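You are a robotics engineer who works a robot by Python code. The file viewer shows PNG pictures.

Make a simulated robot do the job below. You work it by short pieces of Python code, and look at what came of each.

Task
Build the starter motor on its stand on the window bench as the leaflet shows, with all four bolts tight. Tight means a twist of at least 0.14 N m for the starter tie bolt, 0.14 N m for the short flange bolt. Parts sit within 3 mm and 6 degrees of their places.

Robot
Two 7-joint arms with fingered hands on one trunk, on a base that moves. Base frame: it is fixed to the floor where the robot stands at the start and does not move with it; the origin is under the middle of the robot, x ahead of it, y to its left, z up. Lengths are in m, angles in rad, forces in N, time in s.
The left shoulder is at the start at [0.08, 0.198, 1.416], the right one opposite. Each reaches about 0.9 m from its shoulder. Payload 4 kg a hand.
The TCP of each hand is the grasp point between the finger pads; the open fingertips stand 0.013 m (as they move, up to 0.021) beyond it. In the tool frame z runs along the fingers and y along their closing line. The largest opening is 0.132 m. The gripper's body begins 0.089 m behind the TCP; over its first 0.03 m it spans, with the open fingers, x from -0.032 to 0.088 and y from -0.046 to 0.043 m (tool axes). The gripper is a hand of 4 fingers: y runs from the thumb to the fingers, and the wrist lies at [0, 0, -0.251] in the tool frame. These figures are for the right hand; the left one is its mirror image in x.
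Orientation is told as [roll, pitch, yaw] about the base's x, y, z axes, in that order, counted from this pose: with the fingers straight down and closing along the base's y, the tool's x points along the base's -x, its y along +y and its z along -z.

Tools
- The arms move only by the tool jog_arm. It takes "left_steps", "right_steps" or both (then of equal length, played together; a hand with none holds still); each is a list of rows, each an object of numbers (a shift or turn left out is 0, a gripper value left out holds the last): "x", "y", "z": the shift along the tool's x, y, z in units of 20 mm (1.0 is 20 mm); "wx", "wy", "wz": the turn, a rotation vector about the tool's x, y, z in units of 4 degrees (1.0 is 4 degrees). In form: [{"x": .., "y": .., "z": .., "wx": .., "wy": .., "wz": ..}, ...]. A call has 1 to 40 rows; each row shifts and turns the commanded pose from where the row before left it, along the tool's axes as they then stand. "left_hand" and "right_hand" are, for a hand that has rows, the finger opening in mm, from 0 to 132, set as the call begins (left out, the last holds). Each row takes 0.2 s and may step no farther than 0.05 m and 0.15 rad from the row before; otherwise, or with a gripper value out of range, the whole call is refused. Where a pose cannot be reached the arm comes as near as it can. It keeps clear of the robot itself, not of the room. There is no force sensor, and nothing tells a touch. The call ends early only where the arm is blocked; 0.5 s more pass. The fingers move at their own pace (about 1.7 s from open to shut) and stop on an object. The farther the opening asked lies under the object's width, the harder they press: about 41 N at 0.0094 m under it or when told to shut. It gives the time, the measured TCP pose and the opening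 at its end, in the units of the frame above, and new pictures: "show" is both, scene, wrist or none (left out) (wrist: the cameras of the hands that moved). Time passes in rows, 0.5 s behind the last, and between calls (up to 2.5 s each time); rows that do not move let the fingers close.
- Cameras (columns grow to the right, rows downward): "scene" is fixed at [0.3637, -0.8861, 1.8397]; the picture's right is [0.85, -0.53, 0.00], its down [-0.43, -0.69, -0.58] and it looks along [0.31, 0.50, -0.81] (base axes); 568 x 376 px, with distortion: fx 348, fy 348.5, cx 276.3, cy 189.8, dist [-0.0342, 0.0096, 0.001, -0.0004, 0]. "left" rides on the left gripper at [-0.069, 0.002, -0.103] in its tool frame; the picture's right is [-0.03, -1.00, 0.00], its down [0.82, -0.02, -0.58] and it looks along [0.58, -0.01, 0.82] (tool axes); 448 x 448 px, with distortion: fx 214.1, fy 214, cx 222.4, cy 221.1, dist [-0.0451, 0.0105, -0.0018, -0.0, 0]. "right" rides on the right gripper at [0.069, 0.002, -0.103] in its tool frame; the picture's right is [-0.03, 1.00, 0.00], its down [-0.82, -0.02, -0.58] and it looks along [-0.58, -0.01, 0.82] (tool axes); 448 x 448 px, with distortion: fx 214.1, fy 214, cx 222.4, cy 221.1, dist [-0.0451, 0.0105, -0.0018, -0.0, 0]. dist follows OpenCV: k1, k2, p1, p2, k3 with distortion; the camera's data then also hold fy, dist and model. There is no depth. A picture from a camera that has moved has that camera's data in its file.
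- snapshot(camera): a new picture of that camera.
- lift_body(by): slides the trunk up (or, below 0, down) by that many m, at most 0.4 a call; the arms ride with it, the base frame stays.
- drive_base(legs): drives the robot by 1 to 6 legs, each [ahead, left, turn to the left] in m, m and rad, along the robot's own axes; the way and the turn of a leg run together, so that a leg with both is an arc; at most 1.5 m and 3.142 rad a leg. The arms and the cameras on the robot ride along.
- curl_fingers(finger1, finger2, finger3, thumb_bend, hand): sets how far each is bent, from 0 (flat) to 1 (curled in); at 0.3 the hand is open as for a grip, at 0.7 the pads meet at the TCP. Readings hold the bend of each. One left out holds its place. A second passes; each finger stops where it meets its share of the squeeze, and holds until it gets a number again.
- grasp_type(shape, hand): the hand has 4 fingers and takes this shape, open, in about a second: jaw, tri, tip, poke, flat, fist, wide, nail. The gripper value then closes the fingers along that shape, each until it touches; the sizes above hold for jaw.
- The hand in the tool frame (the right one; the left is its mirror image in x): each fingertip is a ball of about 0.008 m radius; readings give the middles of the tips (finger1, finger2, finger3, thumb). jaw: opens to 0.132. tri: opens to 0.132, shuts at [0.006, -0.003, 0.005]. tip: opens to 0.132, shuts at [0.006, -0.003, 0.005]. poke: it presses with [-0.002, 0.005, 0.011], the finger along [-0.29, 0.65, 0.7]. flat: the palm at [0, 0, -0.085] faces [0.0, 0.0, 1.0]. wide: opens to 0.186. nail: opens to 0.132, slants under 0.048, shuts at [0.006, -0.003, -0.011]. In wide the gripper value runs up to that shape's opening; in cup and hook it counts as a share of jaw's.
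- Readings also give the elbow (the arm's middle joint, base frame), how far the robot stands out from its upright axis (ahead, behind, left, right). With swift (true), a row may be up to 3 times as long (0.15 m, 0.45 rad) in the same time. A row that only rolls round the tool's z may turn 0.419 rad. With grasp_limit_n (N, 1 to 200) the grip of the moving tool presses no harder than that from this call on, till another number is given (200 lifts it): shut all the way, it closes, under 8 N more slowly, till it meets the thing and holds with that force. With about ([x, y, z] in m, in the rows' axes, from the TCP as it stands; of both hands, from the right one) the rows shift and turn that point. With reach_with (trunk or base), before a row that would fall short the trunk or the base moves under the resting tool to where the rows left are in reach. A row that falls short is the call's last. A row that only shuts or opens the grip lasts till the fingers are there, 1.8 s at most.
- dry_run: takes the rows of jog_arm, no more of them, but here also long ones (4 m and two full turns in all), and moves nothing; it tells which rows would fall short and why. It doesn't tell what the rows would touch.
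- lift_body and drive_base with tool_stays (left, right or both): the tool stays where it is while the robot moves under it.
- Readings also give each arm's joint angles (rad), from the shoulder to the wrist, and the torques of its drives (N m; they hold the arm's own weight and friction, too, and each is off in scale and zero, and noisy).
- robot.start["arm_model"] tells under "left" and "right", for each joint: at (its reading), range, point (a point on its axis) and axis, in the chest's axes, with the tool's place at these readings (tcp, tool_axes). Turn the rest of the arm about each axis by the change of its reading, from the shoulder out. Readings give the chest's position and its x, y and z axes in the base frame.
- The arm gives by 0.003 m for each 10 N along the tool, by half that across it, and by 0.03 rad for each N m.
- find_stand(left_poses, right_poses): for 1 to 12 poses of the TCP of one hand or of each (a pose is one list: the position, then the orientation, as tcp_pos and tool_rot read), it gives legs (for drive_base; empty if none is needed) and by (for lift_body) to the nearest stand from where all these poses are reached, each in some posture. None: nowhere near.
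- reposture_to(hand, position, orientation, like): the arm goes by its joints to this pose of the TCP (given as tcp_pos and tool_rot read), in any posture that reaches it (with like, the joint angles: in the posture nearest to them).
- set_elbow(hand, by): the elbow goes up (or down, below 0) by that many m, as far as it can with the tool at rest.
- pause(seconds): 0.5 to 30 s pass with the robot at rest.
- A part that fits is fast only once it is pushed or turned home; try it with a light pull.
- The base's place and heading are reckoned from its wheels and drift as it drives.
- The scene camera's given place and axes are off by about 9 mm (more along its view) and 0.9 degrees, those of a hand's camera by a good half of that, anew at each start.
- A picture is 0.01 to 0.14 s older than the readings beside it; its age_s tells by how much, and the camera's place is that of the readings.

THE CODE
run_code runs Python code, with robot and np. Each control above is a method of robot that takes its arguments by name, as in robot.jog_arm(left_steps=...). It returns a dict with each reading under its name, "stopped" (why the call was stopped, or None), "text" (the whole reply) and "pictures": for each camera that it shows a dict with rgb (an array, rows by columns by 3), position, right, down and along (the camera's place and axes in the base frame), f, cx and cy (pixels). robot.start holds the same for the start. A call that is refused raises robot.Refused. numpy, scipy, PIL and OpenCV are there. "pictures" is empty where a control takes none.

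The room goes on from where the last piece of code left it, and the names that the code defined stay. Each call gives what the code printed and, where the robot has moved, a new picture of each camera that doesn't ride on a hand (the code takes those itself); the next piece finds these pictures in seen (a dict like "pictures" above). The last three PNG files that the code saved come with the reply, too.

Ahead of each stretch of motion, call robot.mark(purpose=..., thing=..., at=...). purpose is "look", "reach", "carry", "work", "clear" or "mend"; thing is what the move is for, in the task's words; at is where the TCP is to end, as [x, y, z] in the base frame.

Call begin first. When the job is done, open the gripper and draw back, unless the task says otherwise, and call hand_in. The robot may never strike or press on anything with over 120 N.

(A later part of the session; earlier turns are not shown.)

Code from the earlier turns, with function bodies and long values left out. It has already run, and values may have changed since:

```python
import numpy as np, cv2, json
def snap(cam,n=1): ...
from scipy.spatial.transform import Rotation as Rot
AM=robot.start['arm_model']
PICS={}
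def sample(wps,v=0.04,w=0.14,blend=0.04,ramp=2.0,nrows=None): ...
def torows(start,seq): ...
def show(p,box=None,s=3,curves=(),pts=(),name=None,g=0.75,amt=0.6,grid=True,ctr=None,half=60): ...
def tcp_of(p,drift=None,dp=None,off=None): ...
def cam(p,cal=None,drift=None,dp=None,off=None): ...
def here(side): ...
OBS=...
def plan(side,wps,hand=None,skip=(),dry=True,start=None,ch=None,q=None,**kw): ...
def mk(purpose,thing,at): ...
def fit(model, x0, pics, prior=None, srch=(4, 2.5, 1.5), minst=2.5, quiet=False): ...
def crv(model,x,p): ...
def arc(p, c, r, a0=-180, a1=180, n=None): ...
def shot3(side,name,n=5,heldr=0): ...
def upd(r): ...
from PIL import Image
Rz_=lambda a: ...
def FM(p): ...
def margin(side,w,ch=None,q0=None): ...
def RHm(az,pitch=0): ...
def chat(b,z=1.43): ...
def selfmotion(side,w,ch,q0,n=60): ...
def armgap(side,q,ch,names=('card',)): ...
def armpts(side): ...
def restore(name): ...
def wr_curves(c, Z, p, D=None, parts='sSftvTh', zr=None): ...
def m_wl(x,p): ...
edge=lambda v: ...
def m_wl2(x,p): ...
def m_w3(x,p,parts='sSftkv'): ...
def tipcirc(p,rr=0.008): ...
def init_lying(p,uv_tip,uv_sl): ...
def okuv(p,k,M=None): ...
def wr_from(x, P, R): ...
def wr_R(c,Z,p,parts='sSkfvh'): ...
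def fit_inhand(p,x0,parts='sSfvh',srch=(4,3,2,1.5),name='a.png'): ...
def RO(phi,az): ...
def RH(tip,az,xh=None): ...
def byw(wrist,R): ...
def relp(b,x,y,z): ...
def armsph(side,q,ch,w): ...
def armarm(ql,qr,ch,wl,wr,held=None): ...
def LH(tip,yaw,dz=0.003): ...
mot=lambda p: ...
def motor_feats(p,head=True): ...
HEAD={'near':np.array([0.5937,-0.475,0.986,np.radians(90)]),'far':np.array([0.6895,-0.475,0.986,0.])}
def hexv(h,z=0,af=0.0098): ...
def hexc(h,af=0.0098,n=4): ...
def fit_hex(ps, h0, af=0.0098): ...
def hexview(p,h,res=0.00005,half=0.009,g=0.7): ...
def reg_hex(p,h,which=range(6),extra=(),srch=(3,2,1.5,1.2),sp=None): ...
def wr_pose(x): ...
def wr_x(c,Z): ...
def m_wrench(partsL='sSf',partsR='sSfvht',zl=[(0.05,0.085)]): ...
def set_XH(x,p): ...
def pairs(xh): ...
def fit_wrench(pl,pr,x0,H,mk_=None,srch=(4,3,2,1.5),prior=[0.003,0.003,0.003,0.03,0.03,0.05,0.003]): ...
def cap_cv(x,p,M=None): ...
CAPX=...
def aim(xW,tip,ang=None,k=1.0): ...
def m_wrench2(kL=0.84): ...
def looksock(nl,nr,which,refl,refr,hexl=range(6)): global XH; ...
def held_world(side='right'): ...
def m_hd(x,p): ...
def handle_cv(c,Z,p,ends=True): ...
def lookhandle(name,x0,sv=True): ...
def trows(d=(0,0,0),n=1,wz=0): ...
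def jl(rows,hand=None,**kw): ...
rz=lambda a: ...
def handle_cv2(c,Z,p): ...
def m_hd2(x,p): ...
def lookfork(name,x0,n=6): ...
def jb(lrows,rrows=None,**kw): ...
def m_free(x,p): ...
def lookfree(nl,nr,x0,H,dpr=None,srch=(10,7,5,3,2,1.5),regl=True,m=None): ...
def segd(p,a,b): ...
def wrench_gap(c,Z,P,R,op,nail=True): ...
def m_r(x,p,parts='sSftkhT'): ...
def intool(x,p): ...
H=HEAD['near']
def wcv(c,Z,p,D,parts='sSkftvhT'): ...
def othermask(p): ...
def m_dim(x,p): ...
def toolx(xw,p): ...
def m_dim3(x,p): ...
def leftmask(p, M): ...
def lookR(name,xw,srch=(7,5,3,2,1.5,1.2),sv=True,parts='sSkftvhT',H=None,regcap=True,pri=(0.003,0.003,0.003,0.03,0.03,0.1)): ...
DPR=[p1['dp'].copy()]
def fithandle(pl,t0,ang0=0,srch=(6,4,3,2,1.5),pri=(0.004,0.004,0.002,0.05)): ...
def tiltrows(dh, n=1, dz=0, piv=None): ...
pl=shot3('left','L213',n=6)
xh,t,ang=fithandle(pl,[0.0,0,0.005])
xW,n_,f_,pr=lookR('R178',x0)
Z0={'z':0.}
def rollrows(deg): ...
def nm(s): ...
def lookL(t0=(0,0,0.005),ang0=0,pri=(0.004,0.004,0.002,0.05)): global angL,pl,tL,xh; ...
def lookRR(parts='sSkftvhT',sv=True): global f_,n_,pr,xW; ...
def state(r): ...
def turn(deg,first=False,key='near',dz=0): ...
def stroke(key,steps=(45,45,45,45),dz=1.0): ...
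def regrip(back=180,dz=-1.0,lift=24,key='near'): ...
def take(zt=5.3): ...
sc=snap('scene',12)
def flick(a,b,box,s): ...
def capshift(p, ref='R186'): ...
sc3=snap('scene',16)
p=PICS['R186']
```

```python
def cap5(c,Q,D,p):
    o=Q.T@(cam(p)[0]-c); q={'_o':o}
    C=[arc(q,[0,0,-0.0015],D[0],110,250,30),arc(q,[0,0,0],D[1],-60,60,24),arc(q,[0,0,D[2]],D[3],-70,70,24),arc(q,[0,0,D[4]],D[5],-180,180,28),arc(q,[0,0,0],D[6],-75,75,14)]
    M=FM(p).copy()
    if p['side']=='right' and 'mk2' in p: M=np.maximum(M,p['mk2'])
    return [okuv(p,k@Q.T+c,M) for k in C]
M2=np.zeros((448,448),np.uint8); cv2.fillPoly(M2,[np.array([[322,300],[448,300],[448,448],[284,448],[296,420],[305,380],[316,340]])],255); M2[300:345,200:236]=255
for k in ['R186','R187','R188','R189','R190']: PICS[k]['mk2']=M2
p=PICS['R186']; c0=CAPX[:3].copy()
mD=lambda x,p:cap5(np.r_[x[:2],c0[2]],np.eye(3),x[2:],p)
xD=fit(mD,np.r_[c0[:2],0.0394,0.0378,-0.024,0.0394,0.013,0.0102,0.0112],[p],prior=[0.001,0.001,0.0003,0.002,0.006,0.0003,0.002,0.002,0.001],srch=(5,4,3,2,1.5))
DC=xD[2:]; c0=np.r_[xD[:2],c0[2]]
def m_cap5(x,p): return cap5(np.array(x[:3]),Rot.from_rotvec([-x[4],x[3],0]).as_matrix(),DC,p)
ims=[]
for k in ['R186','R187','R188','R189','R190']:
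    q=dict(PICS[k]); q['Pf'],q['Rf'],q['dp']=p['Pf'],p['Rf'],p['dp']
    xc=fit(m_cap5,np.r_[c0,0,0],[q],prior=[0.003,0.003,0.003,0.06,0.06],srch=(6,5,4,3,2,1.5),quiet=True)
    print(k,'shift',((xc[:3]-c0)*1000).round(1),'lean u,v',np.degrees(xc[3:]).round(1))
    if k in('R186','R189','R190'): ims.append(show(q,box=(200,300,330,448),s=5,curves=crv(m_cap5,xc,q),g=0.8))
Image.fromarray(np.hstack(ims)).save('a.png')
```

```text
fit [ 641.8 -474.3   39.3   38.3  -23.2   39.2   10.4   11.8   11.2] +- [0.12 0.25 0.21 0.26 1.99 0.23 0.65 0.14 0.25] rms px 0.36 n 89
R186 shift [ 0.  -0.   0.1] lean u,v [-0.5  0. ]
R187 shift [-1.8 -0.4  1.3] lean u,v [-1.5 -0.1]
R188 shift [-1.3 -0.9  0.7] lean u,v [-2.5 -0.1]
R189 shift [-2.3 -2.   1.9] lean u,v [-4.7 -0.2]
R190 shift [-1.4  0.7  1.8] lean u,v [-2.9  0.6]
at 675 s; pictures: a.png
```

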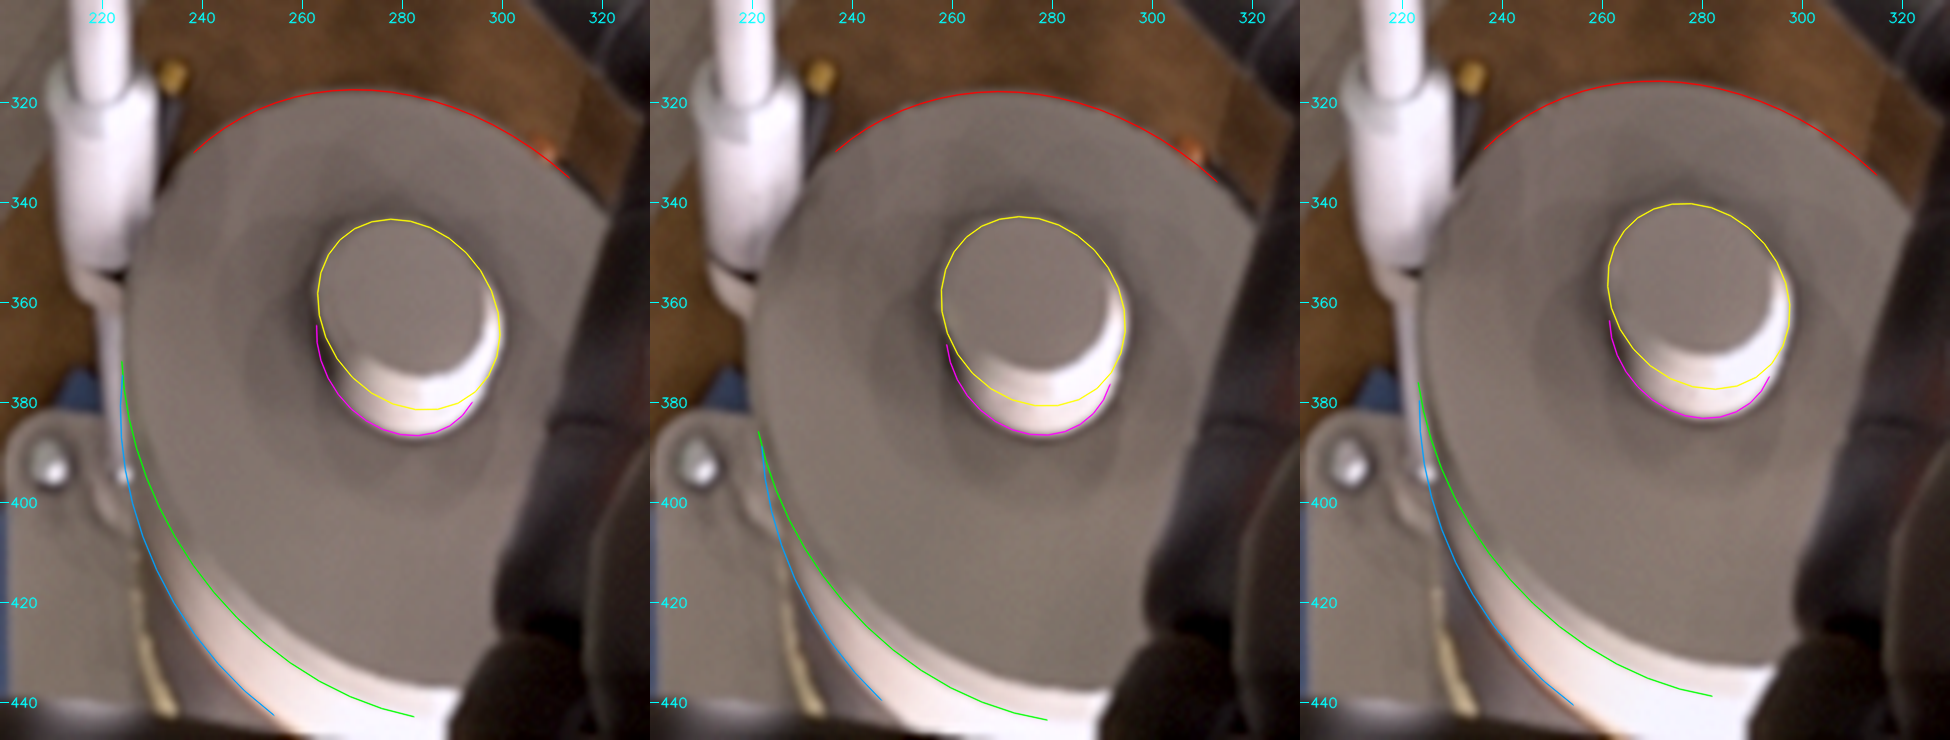

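```python
p=PICS['R186']; pREF=p
xD=fit(mD,np.r_[c0[:2],0.0393,0.0358,-0.0232,0.0392,0.0128,0.0096,0.0112],[p],prior=[0.001,0.001,0.0003,0.001,0.006,0.0003,0.002,0.001,0.001],srch=(3,2,1.5))
DC=xD[2:]; c0=np.r_[xD[:2],c0[2]]; XC=[np.r_[c0,0,0]]
def captilt(p,x0=None,sv=None):
    q=dict(p); q['Pf'],q['Rf'],q['dp']=pREF['Pf'],pREF['Rf'],pREF['dp']; q['mk2']=M2
    xc=fit(m_cap5,XC[0] if x0 is None else x0,[q],prior=[0.003,0.003,0.003,0.06,0.06],srch=(5,4,3,2,1.5),quiet=True); XC[0]=xc
    print('      cap shift',((xc[:3]-c0)*1000).round(1),'lean u,v',np.degrees(xc[3:]).round(1))
    if sv: show(q,box=(200,300,330,448),s=6,curves=crv(m_cap5,xc,q),g=0.8,name=sv)
    return xc
for k in ['R186','R187','R188','R189','R190']: captilt(PICS[k])
regrip(back=-177,dz=-0.5); take()
for i,a in enumerate((65,35,30)):
    tau,tw=turn(-a,i==0,'near'); lookL(ang0=0)
    p=shot3('right','Rtmp',n=4); xc=captilt(p,sv='b.png')
    if abs(xc[3])<0.006 and i>0: break
lookRR('sSkftv')
```

```text
fit [ 641.5 -473.9   39.    36.3  -25.9   39.    13.4    9.7   11.7] +- [0.12 0.25 0.21 0.25 2.02 0.23 0.59 0.11 0.24] rms px 0.3 n 86
      cap shift [ 0.  -0.1  0.2] lean u,v [-0.8  0. ]
      cap shift [-1.8 -0.5  1.5] lean u,v [-2.4 -0.2]
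      cap shift [-1.3 -1.1  1. ] lean u,v [-3.3 -0.1]
      cap shift [-2.3 -2.2  2.2] lean u,v [-5.1  0. ]
      cap shift [-1.5  0.7  1.7] lean u,v [-3.7  0.4]
right tips [ 10.3   8.  -10.3 -14. ] [-10.7 -11.7 -11.  -10.9]
L257 handle in tool [1.8 0.3 4.8] turn 2.8 world [ 0.5939 -0.4771  1.1664] -61.4 tips y [ 22.4  21.9 -21.3 -21.9] z [5.3 4.9 4.3 5.2]
turned 1465.0    tau7 0.05 j7 0.394 finger twist 6.9 tips y [ 10.4  15.3 -10.8 -14.6] z [2.6 4.2 2.9 3.6]
L258 handle in tool [ 0.9 -0.3  5. ] turn 1.5 world [ 0.5943 -0.475   1.1647] 4.8 tips y [ 10.4  15.3 -10.8 -14.6] z [2.6 4.2 2.9 3.6]
      cap shift [-1.2  0.7  1.5] lean u,v [-3.3  0.2]
b.png Rtmp box (200, 300, 330, 448) s 6
turned 1430.0    tau7 0.13 j7 1.007 finger twist 6.9 tips y [ 10.4  15.3 -10.8 -14.6] z [2.6 4.2 2.9 3.6]
L259 handle in tool [ 0.7 -0.8  3.3] turn -1.4 world [ 0.5933 -0.475   1.1666] 42.6 tips y [ 10.4  15.3 -10.8 -14.6] z [2.6 4.2 2.9 3.6]
      cap shift [-0.8  0.7  1.2] lean u,v [-2.6  0.1]
b.png Rtmp box (200, 300, 330, 448) s 6
turned 1400.0    tau7 0.12 j7 1.532 finger twist 6.9 tips y [ 10.4  15.3 -10.8 -14.6] z [2.6 4.2 2.9 3.6]
L260 handle in tool [-0.4 -0.3  3.3] turn 0.4 world [ 0.5923 -0.4767  1.1673] 70.8 tips y [ 10.4  15.3 -10.8 -14.6] z [2.6 4.2 2.9 3.6]
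      cap shift [-0.6  0.6  0.9] lean u,v [-2.1 -0.1]
b.png Rtmp box (200, 300, 330, 448) s 6
R191 tip-head [  0.4   0.9 -12.4] lean [ 0.6 -1.4] angle 70.8 near [ -0.5 -12. ] far [ -0.7 -11.8] tcp at 116.5
at 685 s; pictures: scene, b.png, a.png
```

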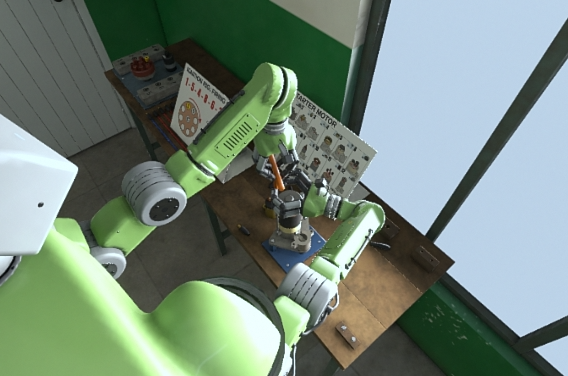

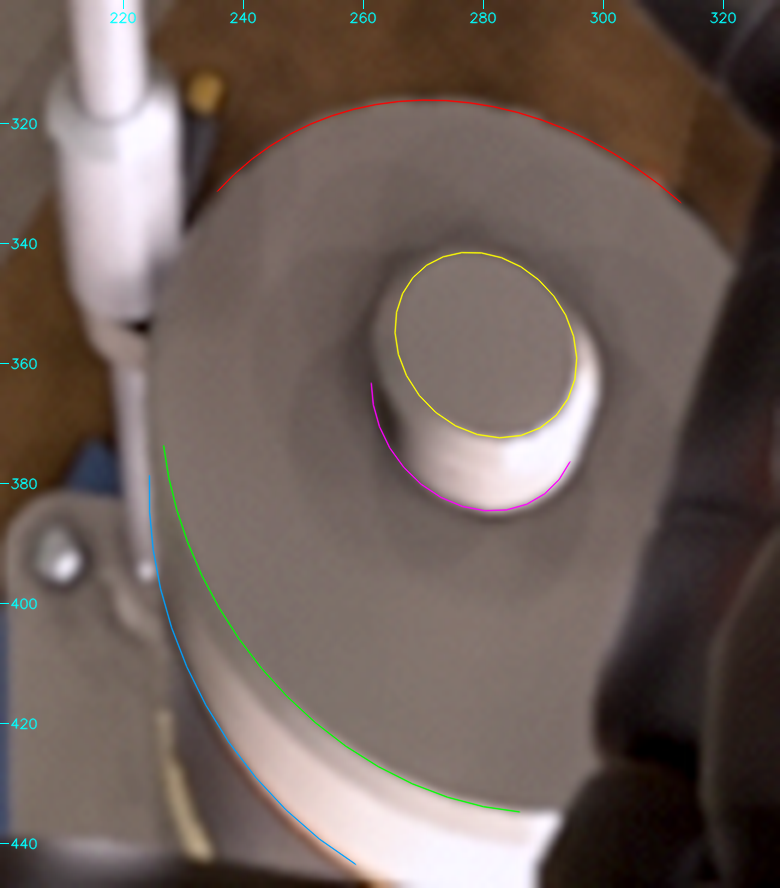

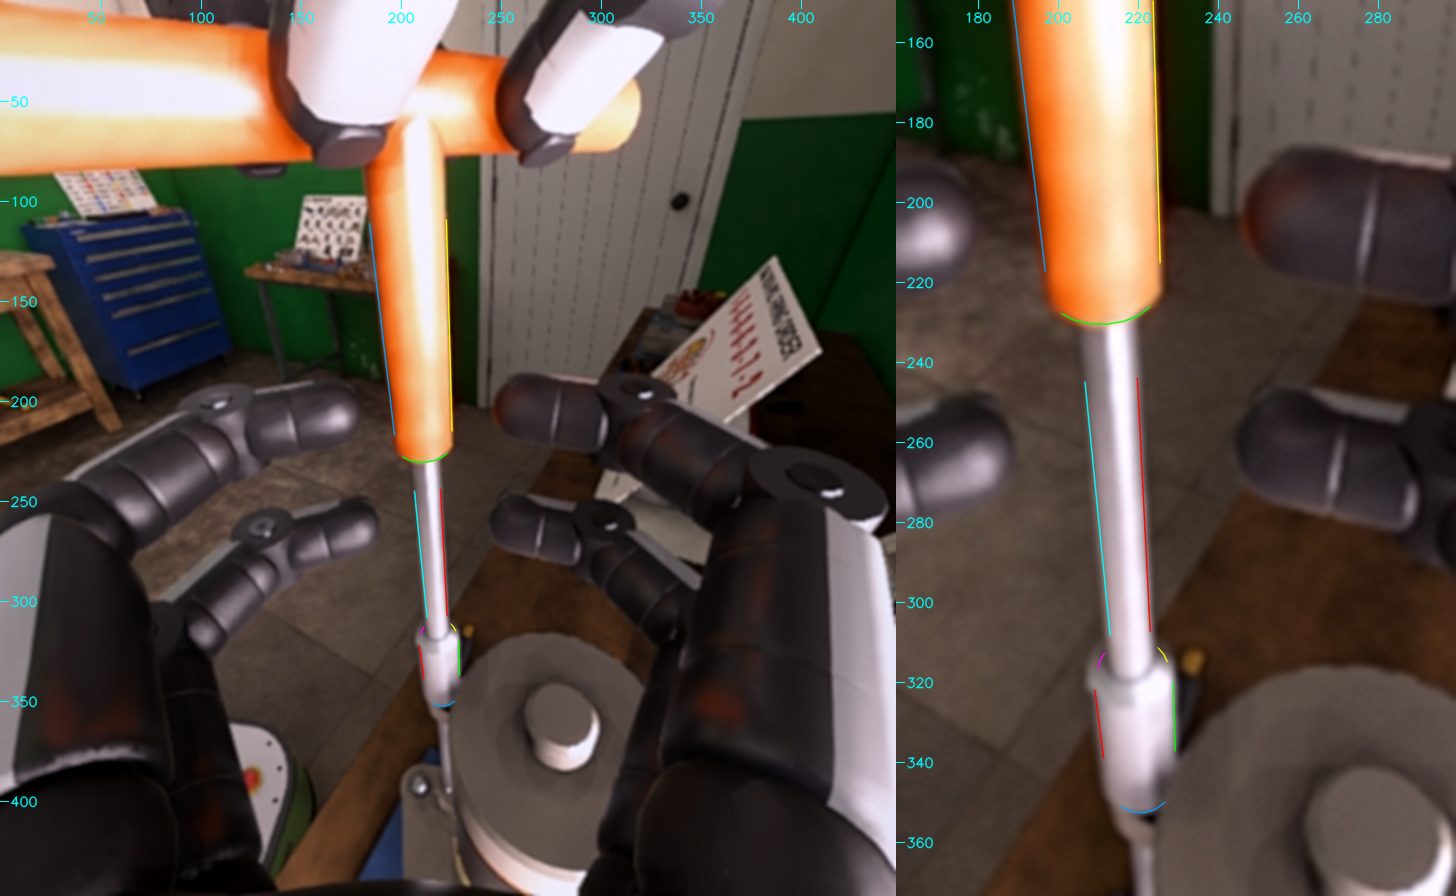

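```python
print({k:v for k,v in OBS.items()} if isinstance(OBS,dict) else OBS)
P,R=here('right'); piv=np.r_[H[:2],0]-np.r_[DPR[0][:2],0]
HF=HEAD['far']; print(HF)
def guide_at(uv,daz,dz=0):
    Q=Rz_(np.radians(daz)); return (Q@(P-piv)+piv+np.r_[uv-H[:2],dz],Q@R)
for daz in (15,0,-15,-30):
    print(daz,end=' '); q=plan('right',[(P+[0,0,0.035],R),guide_at(HF[:2],daz,0.035),guide_at(HF[:2],daz,0.003)],hand=8,blend=0.01)
PL,RL=here('left')
plan('left',[(PL+[0,0,0.03],RL),(PL+[0.096,0,0.04],RL),(PL+[0.096,0,0.003],RL)],hand=28,blend=0.01)
```

```text
{'leaflet': ('box', array([ 0.8878, -0.312 ,  0.8929]), array([[ 0.866,  0.   ,  0.5  ],
       [ 0.   ,  1.   ,  0.   ],
       [-0.5  ,  0.   ,  0.866]]), array([0.002 , 0.212 , 0.1535])), 'card': ('box', array([0.6669, 0.0873, 0.893 ]), array([[ 0.8659, -0.017 ,  0.4999],
       [ 0.0147,  0.9999,  0.0085],
       [-0.5   ,  0.    ,  0.866 ]]), array([0.002 , 0.212 , 0.1535])), 'wall': ('box', array([1.13, 0.  , 1.  ]), array([[1., 0., 0.],
       [0., 1., 0.],
       [0., 0., 1.]]), array([0.1, 2. , 2. ])), 'motor': ('cyl', 0.6423, -0.4751, 0.04, 0.991), 'boss': ('cyl', np.float64(0.642), np.float64(-0.5432), 0.04, 0.863), 'solenoid': ('cyl', 0.665, -0.355, 0.028, 0.86), 'plunger': ('cyl', 0.81, -0.625, 0.015, 0.805), 'rig': ('box', array([0.7 , 0.66, 0.79]), array([[1., 0., 0.],
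       [0., 1., 0.],
       [0., 0., 1.]]), array([0.185, 0.18 , 0.05 ])), 'bench': ('box', array([0.765, 0.   , 0.74 ]), array([[1., 0., 0.],
       [0., 1., 0.],
       [0., 0., 1.]]), array([0.265, 0.9  , 0.02 ])), 'comm': ('cyl', 0.6423, -0.4751, 0.012, 1.005), 'ear2': ('box', array([ 0.688 , -0.4752,  0.978 ]), array([[1., 0., 0.],
       [0., 1., 0.],
       [0., 0., 1.]]), array([0.0105, 0.008 , 0.016 ])), 'hear1': ('cyl', 0.5942, -0.4751, 0.008, 0.8627), 'ear1b': ('box', array([ 0.596 , -0.4752,  0.978 ]), array([[1., 0., 0.],
       [0., 1., 0.],
       [0., 0., 1.]]), array([0.0105, 0.008 , 0.016 ])), 'bolt1': ('cyl', 0.594, -0.4752, 0.0035, 0.99), 'bolt2': ('cyl', 0.6896, -0.4752, 0.0035, 0.99), 'hear2': ('cyl', 0.6897, -0.4753, 0.008, 0.8627)}
[ 0.6895 -0.475   0.986   0.0436]
15 right 6 rows; right hand would fall short: row 4, 5, 6 (row 4: the arm is stretched; short by 0.02 m and 0.052 rad; the last pose is in reach with the trunk moved by -0.25 m; with reach_with the robot looks for a place from which the rows are in reach) | close: {} of 16 | ik 0.0522 [ 0.15  1.23 -0.16  0.04  2.42 -2.69  0.56]
0 right 6 rows; right hand would fall short: row 6 (row 6: the arm is stretched; short by 0.011 m and 0.0 rad; the last pose is in reach with the trunk moved by -0.15 m; with reach_with the robot looks for a place from which the rows are in reach) | close: {} of 16 | ik 0.0033 [ 0.19  1.19 -0.28  0.2   2.32 -2.33  0.38]
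-15 right 6 rows; every row is in reach | close: {} of 16 | ik 0.0002 [ 0.21  0.34  0.77  0.22  2.23 -1.98  0.41]
-30 right 8 rows; every row is in reach | close: {} of 17 | ik 0.0002 [ 0.2  -0.05  1.07  0.41  2.11 -1.61  0.32]
left 6 rows; every row is in reach | close: {} of 16 | ik 0.0003 [-0.46  0.94  0.65  0.41  2.05  2.64  1.75]
at 685 s; pictures: scene
```

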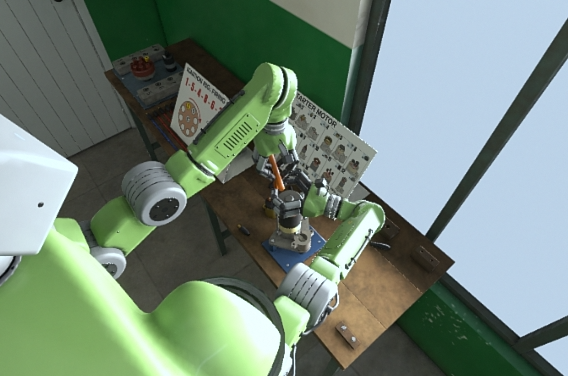

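```python
print(AM['left']['range'][6])
ks=[k for k in ['R155','R156','R157','R158','R159'] if k in PICS]
for k in ks: print(k,tcp_of(PICS[k])[0].round(4),(PICS[k]['dp']*1000).round(1))
Image.fromarray(np.hstack([show(PICS[k],ctr=H[:3]+[0,0,0.008],half=30,s=6,g=0.9,curves=hexc(HEAD['near'],0.0106)) for k in ks])).save('b.png')
```

```text
[-3.00197, 3.00197]
R155 [ 0.5945 -0.4627  1.1382] [-2.1  3.   2.3  0.   0.  -0. ]
R156 [ 0.59   -0.4656  1.1095] [-1.9  2.8  2.   0.   0.   0. ]
R157 [ 0.5903 -0.4671  1.1052] [-1.2  1.9  1.4 -0.   0.   0. ]
R158 [ 0.5905 -0.4667  1.0943] [-2.4  3.5  0.3  0.   0.   0. ]
R159 [ 0.5891 -0.4674  1.0931] [-2.4  3.5  0.3  0.   0.   0. ]
at 685 s; pictures: b.png
```

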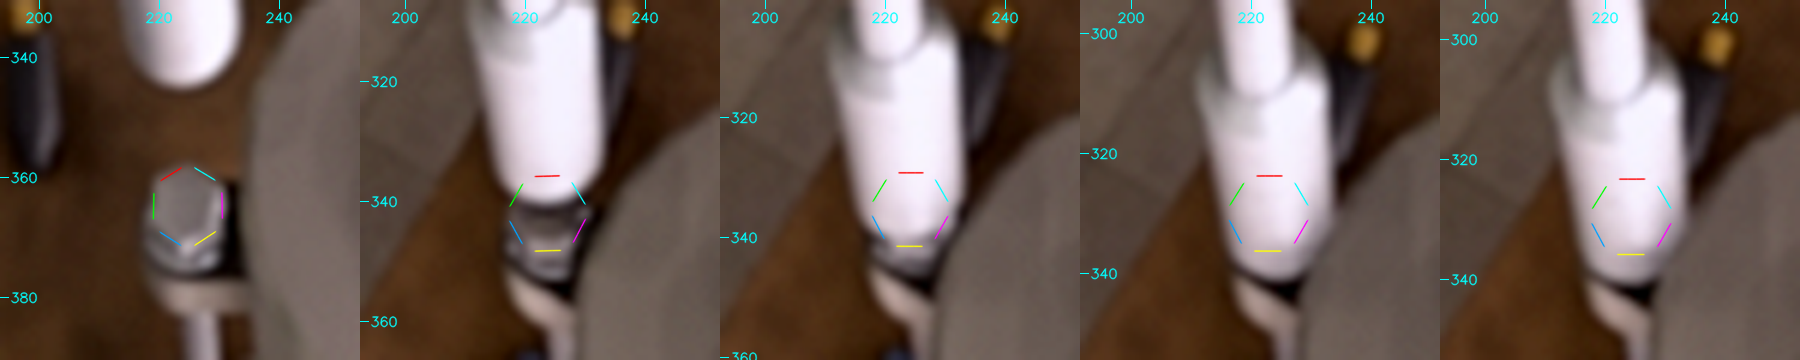

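```python
tau,tw=turn(-69,False,'near'); lookL(ang0=0)
p=shot3('right','Rtmp',n=6); xc=captilt(p,sv='b.png')
lookRR('sSkftv'); show(pl,s=2,curves=crv(m_hd,xh,pl),name='c.png')
```

```text
turned 1331.0    tau7 0.09 j7 2.733 finger twist 6.2 tips y [ 10.4  14.4 -10.8 -14.6] z [2.6 4.4 2.9 3.6]
L261 handle in tool [ 0.8 -0.1  5.9] turn 5.0 world [ 0.5926 -0.4751  1.1644] 135.2 tips y [ 10.4  14.4 -10.8 -14.6] z [2.6 4.4 2.9 3.6]
      cap shift [0.3 0.7 0. ] lean u,v [-1.  -0.1]
b.png Rtmp box (200, 300, 330, 448) s 6
R192 tip-head [ -0.3   1.2 -12.2] lean [ 0.6 -1.2] angle 135.2 near [ -0.3 -12. ] far [ -0.4 -11.9] tcp at 116.3
c.png L261 box (0, 0, 448, 448) s 2
at 687 s; pictures: scene, b.png, a.png, c.png
```

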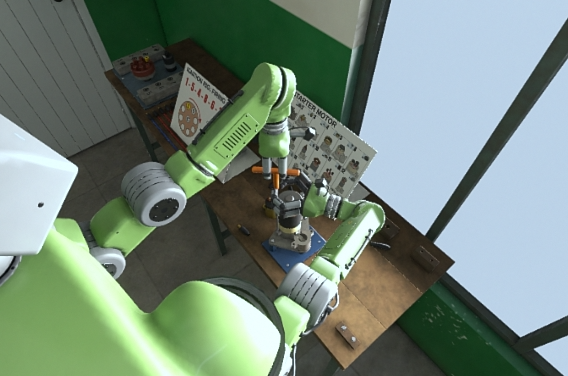

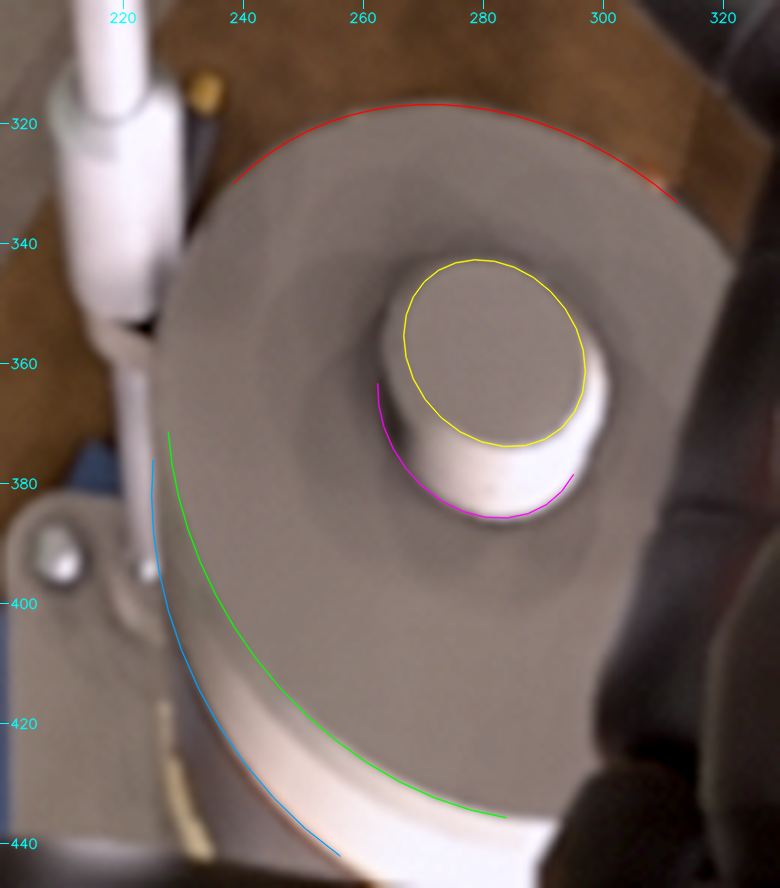

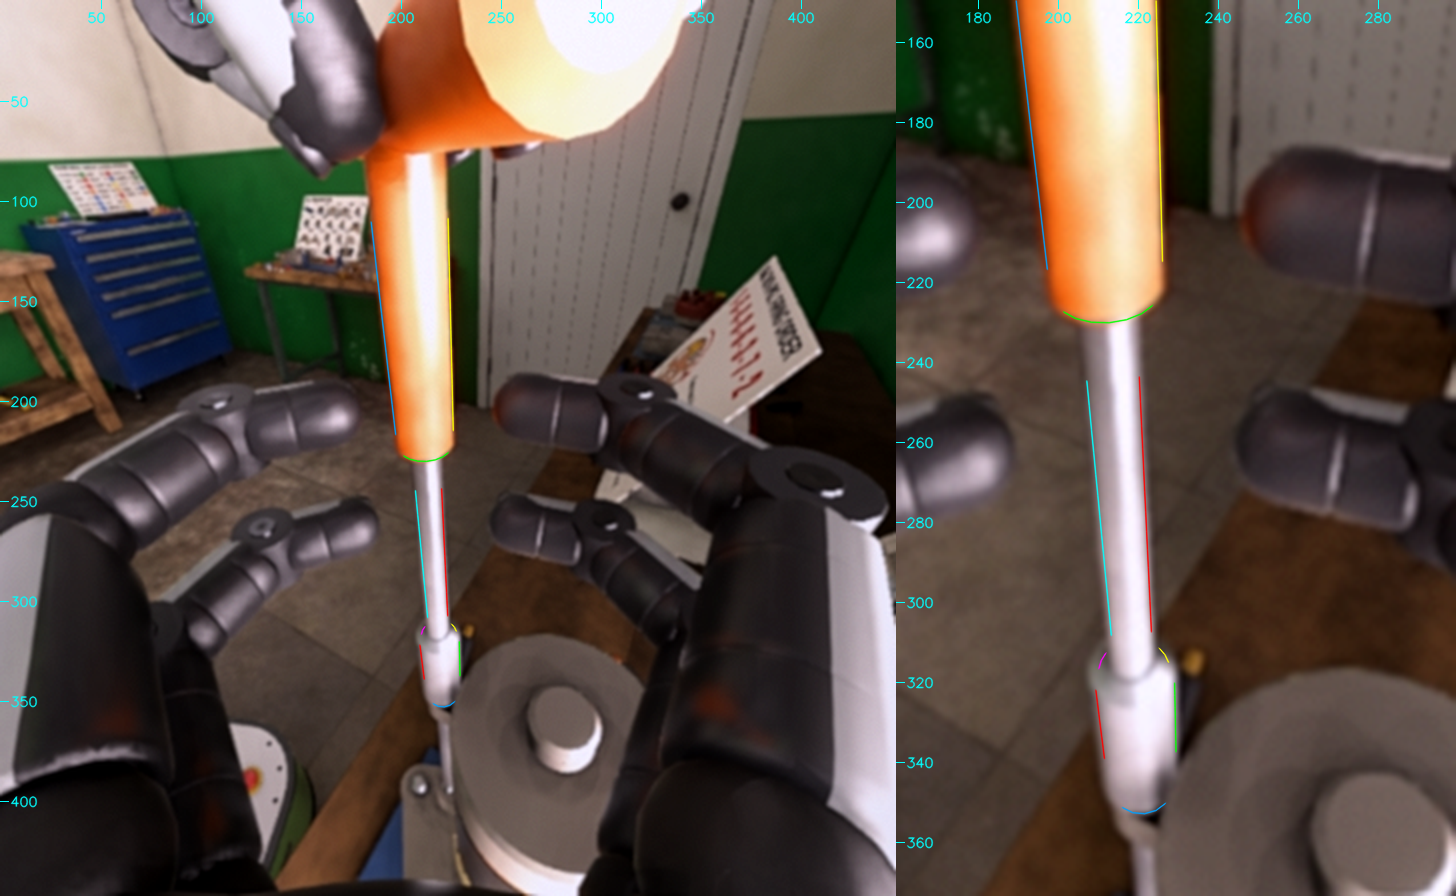

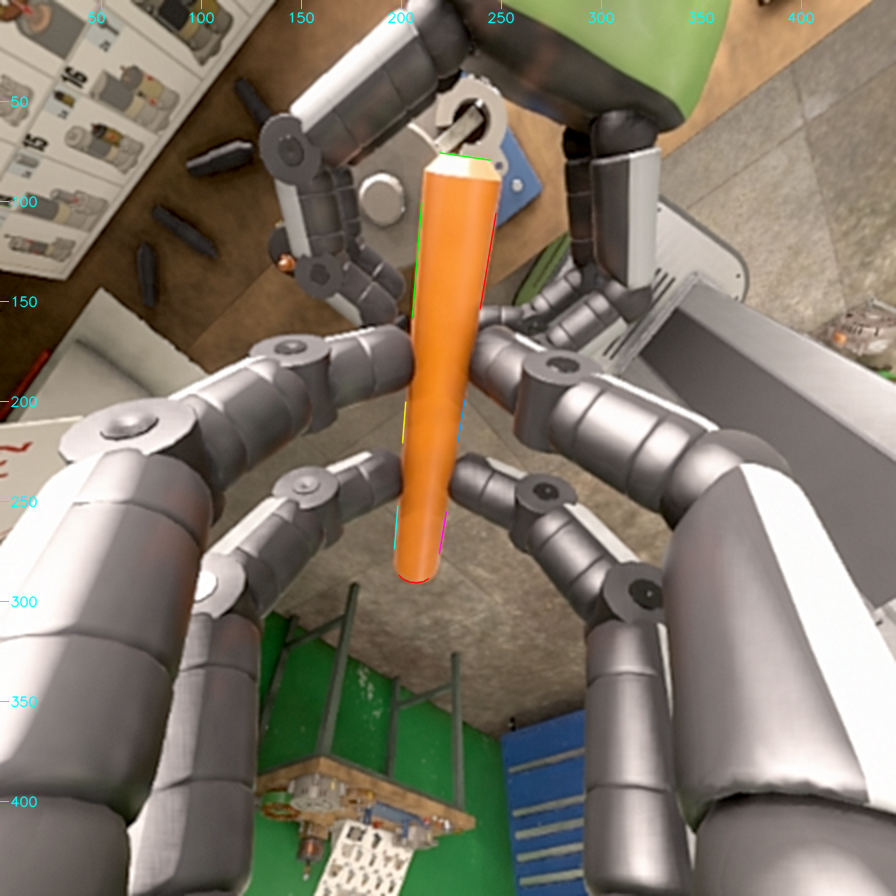

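```python
HEAD['near']=np.array([H[0],H[1],0.9825,np.radians(135.2-120-5)]); HN0=H.copy()
r=upd(robot.jog_arm(right_steps=[Z0],right_hand=0,grasp_limit_n=12)); print(r['right_fingertips'])
lookRR('sSkftv',sv=False)
P,R=here('right'); PL,RL=here('left'); piv=np.r_[H[:2],0]-np.r_[DPR[0][:2],0]
RN=(P.copy(),R.copy()); LN=(PL.copy(),RL.copy())
rw=[(P+[0,0,0.036],R),guide_at(HF[:2],-17,0.042)]
lw=[(PL+[0,0,0.026],RL),(np.r_[HF[:2],1.238],Rz_(np.radians(-22))@RL)]
ls=sample([(PL,RL)]+lw,v=0.025,blend=0.008); rs=sample([(P,R)]+rw,v=0.022,w=0.08,blend=0.008)
print(len(ls),len(rs)); plan('left',lw,hand=40,blend=0.008); plan('right',rw,hand=8,blend=0.008)
print(margin('left',lw[-1]),margin('right',rw[-1]),margin('right',guide_at(HF[:2],-17,0.0)))
```

```text
[[0.0187, 0.0111, -0.011], [-0.0178, 0.0076, -0.0107], [-0.0179, -0.0101, -0.0112], [0.0184, -0.013, -0.0108]]
R193 tip-head [  0.    1.  -11.5] lean [ 0.8 -1.2] angle 135.2 near [  0.1 -12.1] far [ -0.2 -11.9] tcp at 115.8
8 9
left 6 rows; every row is in reach | close: {} of 13 | ik 0.0003 [-0.45  1.1   0.72  0.16  2.05  2.64  2.57]
right 6 rows; every row is in reach | close: {} of 14 | ik 0.0002 [ 0.21  0.21  0.96  0.29  2.22 -1.93  0.5 ]
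(np.float64(0.176), array([-0.45,  1.1 ,  0.7 ,  0.21,  2.01,  2.69,  2.53]), np.float64(0.0)) (np.float64(0.647), array([ 0.21,  0.42,  0.19,  1.08,  2.22, -1.92,  0.74]), np.float64(0.0)) (np.float64(0.646), array([ 0.21,  0.33,  0.47,  0.68,  2.22, -1.93,  0.54]), np.float64(0.0))
at 688 s; pictures: scene
```

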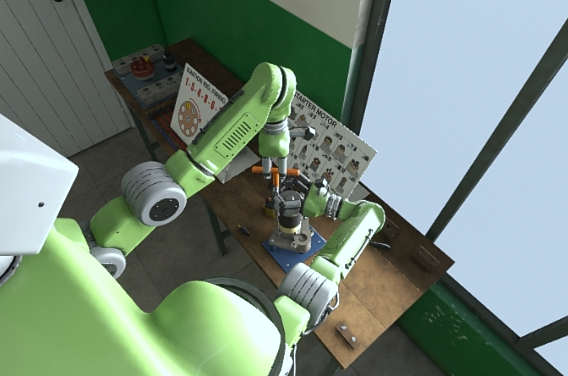

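```python
mk('carry','wrench',rw[-1][0])
r=jb([Z0]+torows((PL,RL),ls),[Z0]*6+torows((P,R),rs),left_hand=40)
H=HEAD['far']; XT=toolx(xW,pr)
def xw_now():
    P,R=here('right'); return wr_x(*wr_from(XT,P+DPR[0][:3],R))
x0=xw_now(); print(x0, r['right_fingertips'])
xW,n_,f_,pr=lookR(nm('R'),x0,parts='sSkftv')
show(pr,ctr=H[:3]+[0,0,0.012],half=45,s=10,g=0.9,curves=hexc(H,0.0106)+crv(cap_cv,CAPX,pr),name='b.png'); print(pr['dp'])
pl=shot3('left',nm('L'),n=6); show(pl,s=2,pts=[H[:3]],name='c.png')
```

```text
[ 0.6924 -0.474   1.016   0.0048 -0.0264  2.0577] [[0.0187, 0.0111, -0.011], [-0.0173, 0.0085, -0.0113], [-0.018, -0.0088, -0.0123], [0.0177, -0.0118, -0.0108]]
R194 tip-head [ 3.9  3.6 28.3] lean [-0.2 -1.7] angle 117.9 near [  0.3 -10.7] far [  0.3 -10.5] tcp at 117.1
b.png R194 box (172, 310, 262, 400) s 10
[-0.0037  0.0028  0.0004  0.      0.     -0.    ]
c.png L262 box (0, 0, 448, 448) s 2
at 694 s; pictures: scene, a.png, b.png, c.png
```

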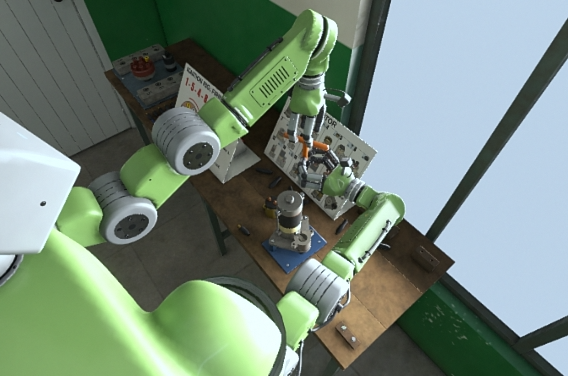

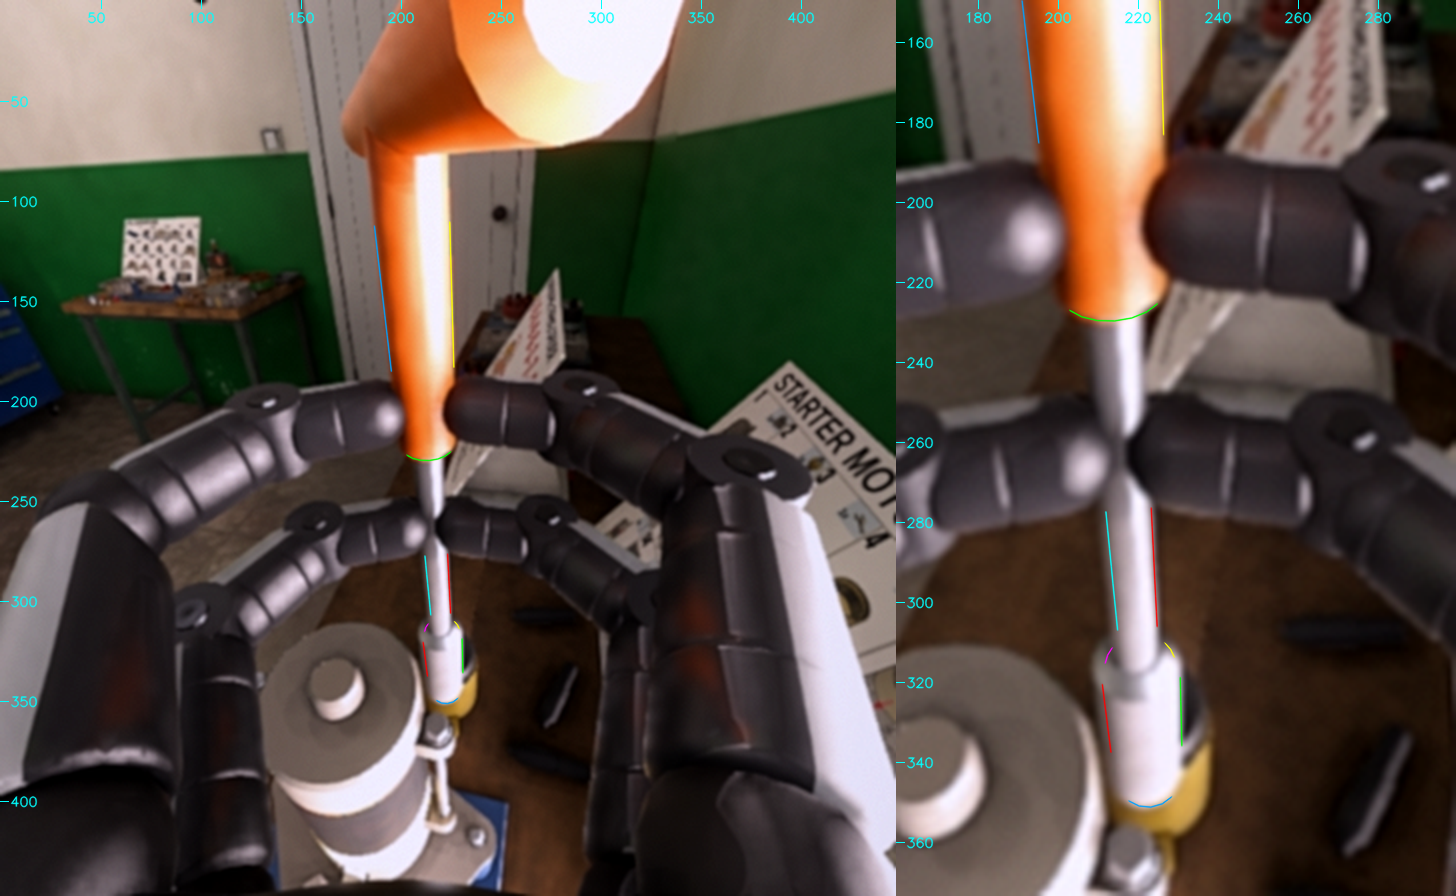

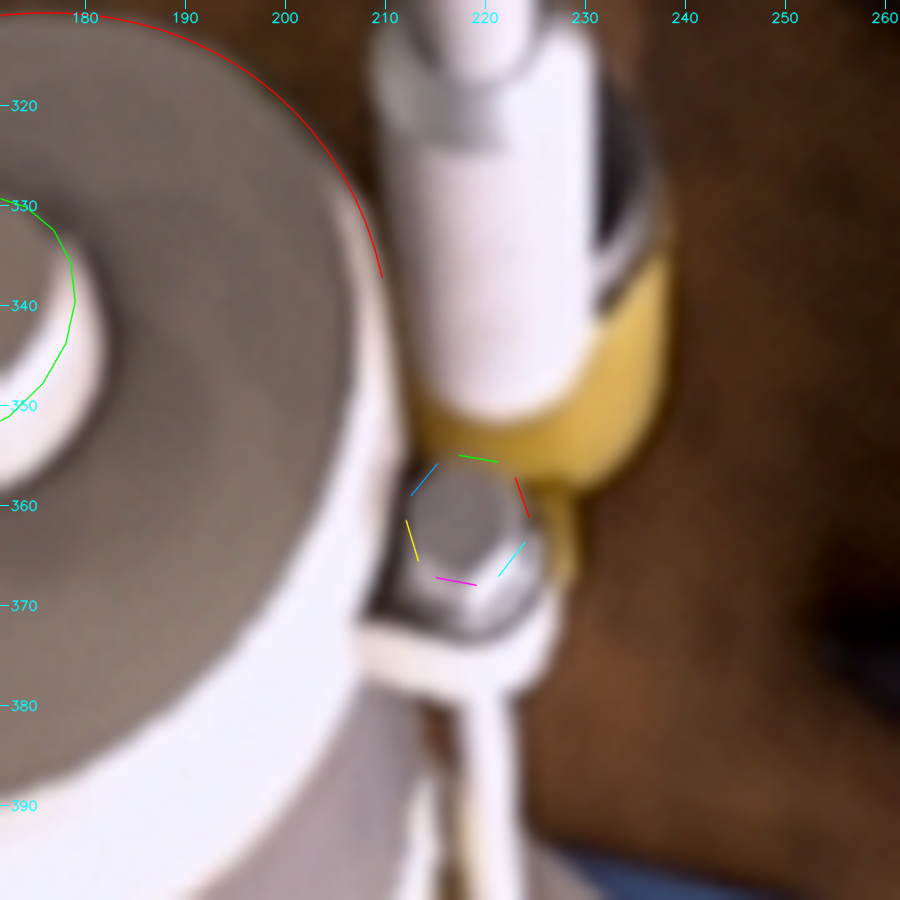

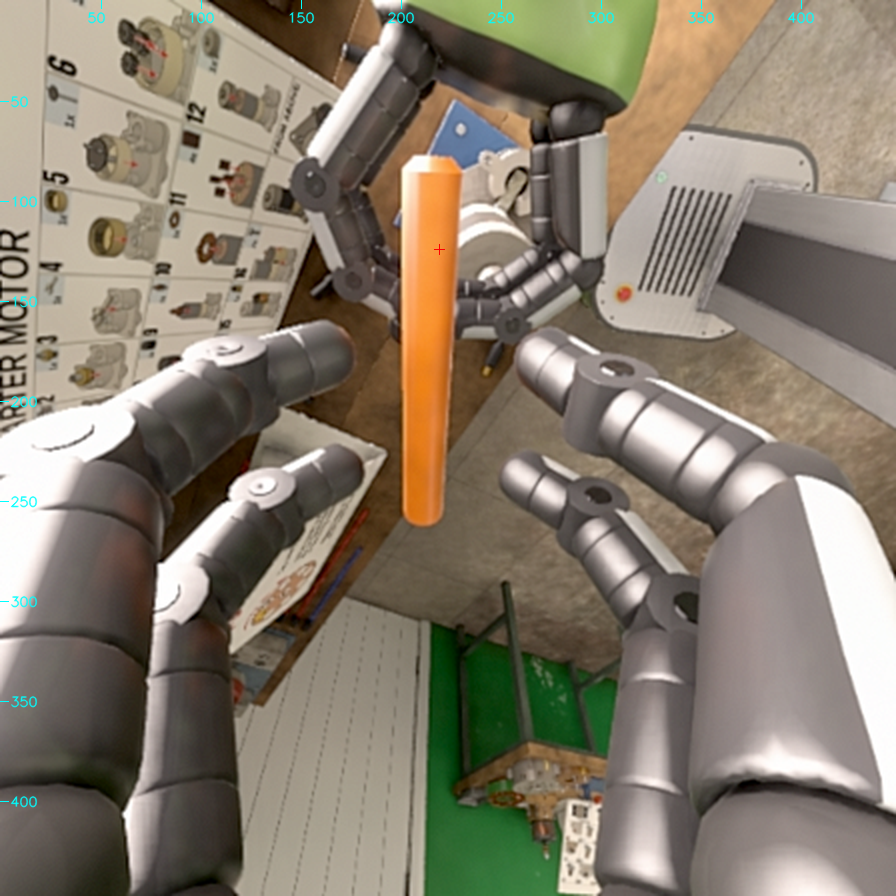

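```python
pz=shot3('right','R194z',n=24); pz['dp']=pr['dp'].copy()
res_=[]
for a0 in (0,15,30,45):
    x=fit(lambda x,p:hexc([x[0],x[1],H[2],x[2]],x[3]),[H[0],H[1],np.radians(a0),0.0096],[pz],prior=[0.002,0.002,0.15,0.0008],srch=(2,1.5,1.2)); res_.append(x); print(np.degrees(x[2]).round(1))
ims=[show(pz,ctr=H[:3]+[0,0,-0.003],half=14,s=22,g=g_,amt=1.5,curves=cv_) for g_,cv_ in ((1.0,[]),(1.6,[]),(1.0,hexc([res_[2][0],res_[2][1],H[2],res_[2][2]],res_[2][3])))]
Image.fromarray(np.hstack(ims)).save('b.png')
sc4=snap('scene',20); sc4['side']='scene'; sc4['name']='S'
show(sc4,ctr=H[:3]+[0,0,0.005],half=25,s=18,g=0.8,name='c.png')
Image.fromarray(np.hstack([show(PICS[k],box=(170,0,370,290),s=3,g=1.2) for k in ('R192','R193','R194')])).save('a.png')
```

```text
fit [ 689.  -474.8  -54.1    9.3] +- [ 0.25  0.19 98.25  0.29] rms px 0.34 n 24
-3.1
fit [ 689.5 -474.7  334.3    9.6] +- [ 0.22  0.21 95.05  0.29] rms px 0.37 n 24
19.2
fit [ 689.5 -474.7  569.4    9.6] +- [ 0.21  0.21 96.63  0.28] rms px 0.29 n 23
32.6
fit [ 689.2 -474.6  788.6    9.5] +- [ 0.23  0.19 94.2   0.28] rms px 0.29 n 24
45.2
c.png S box (276, 167, 326, 217) s 18
at 694 s; pictures: b.png, c.png, a.png
```

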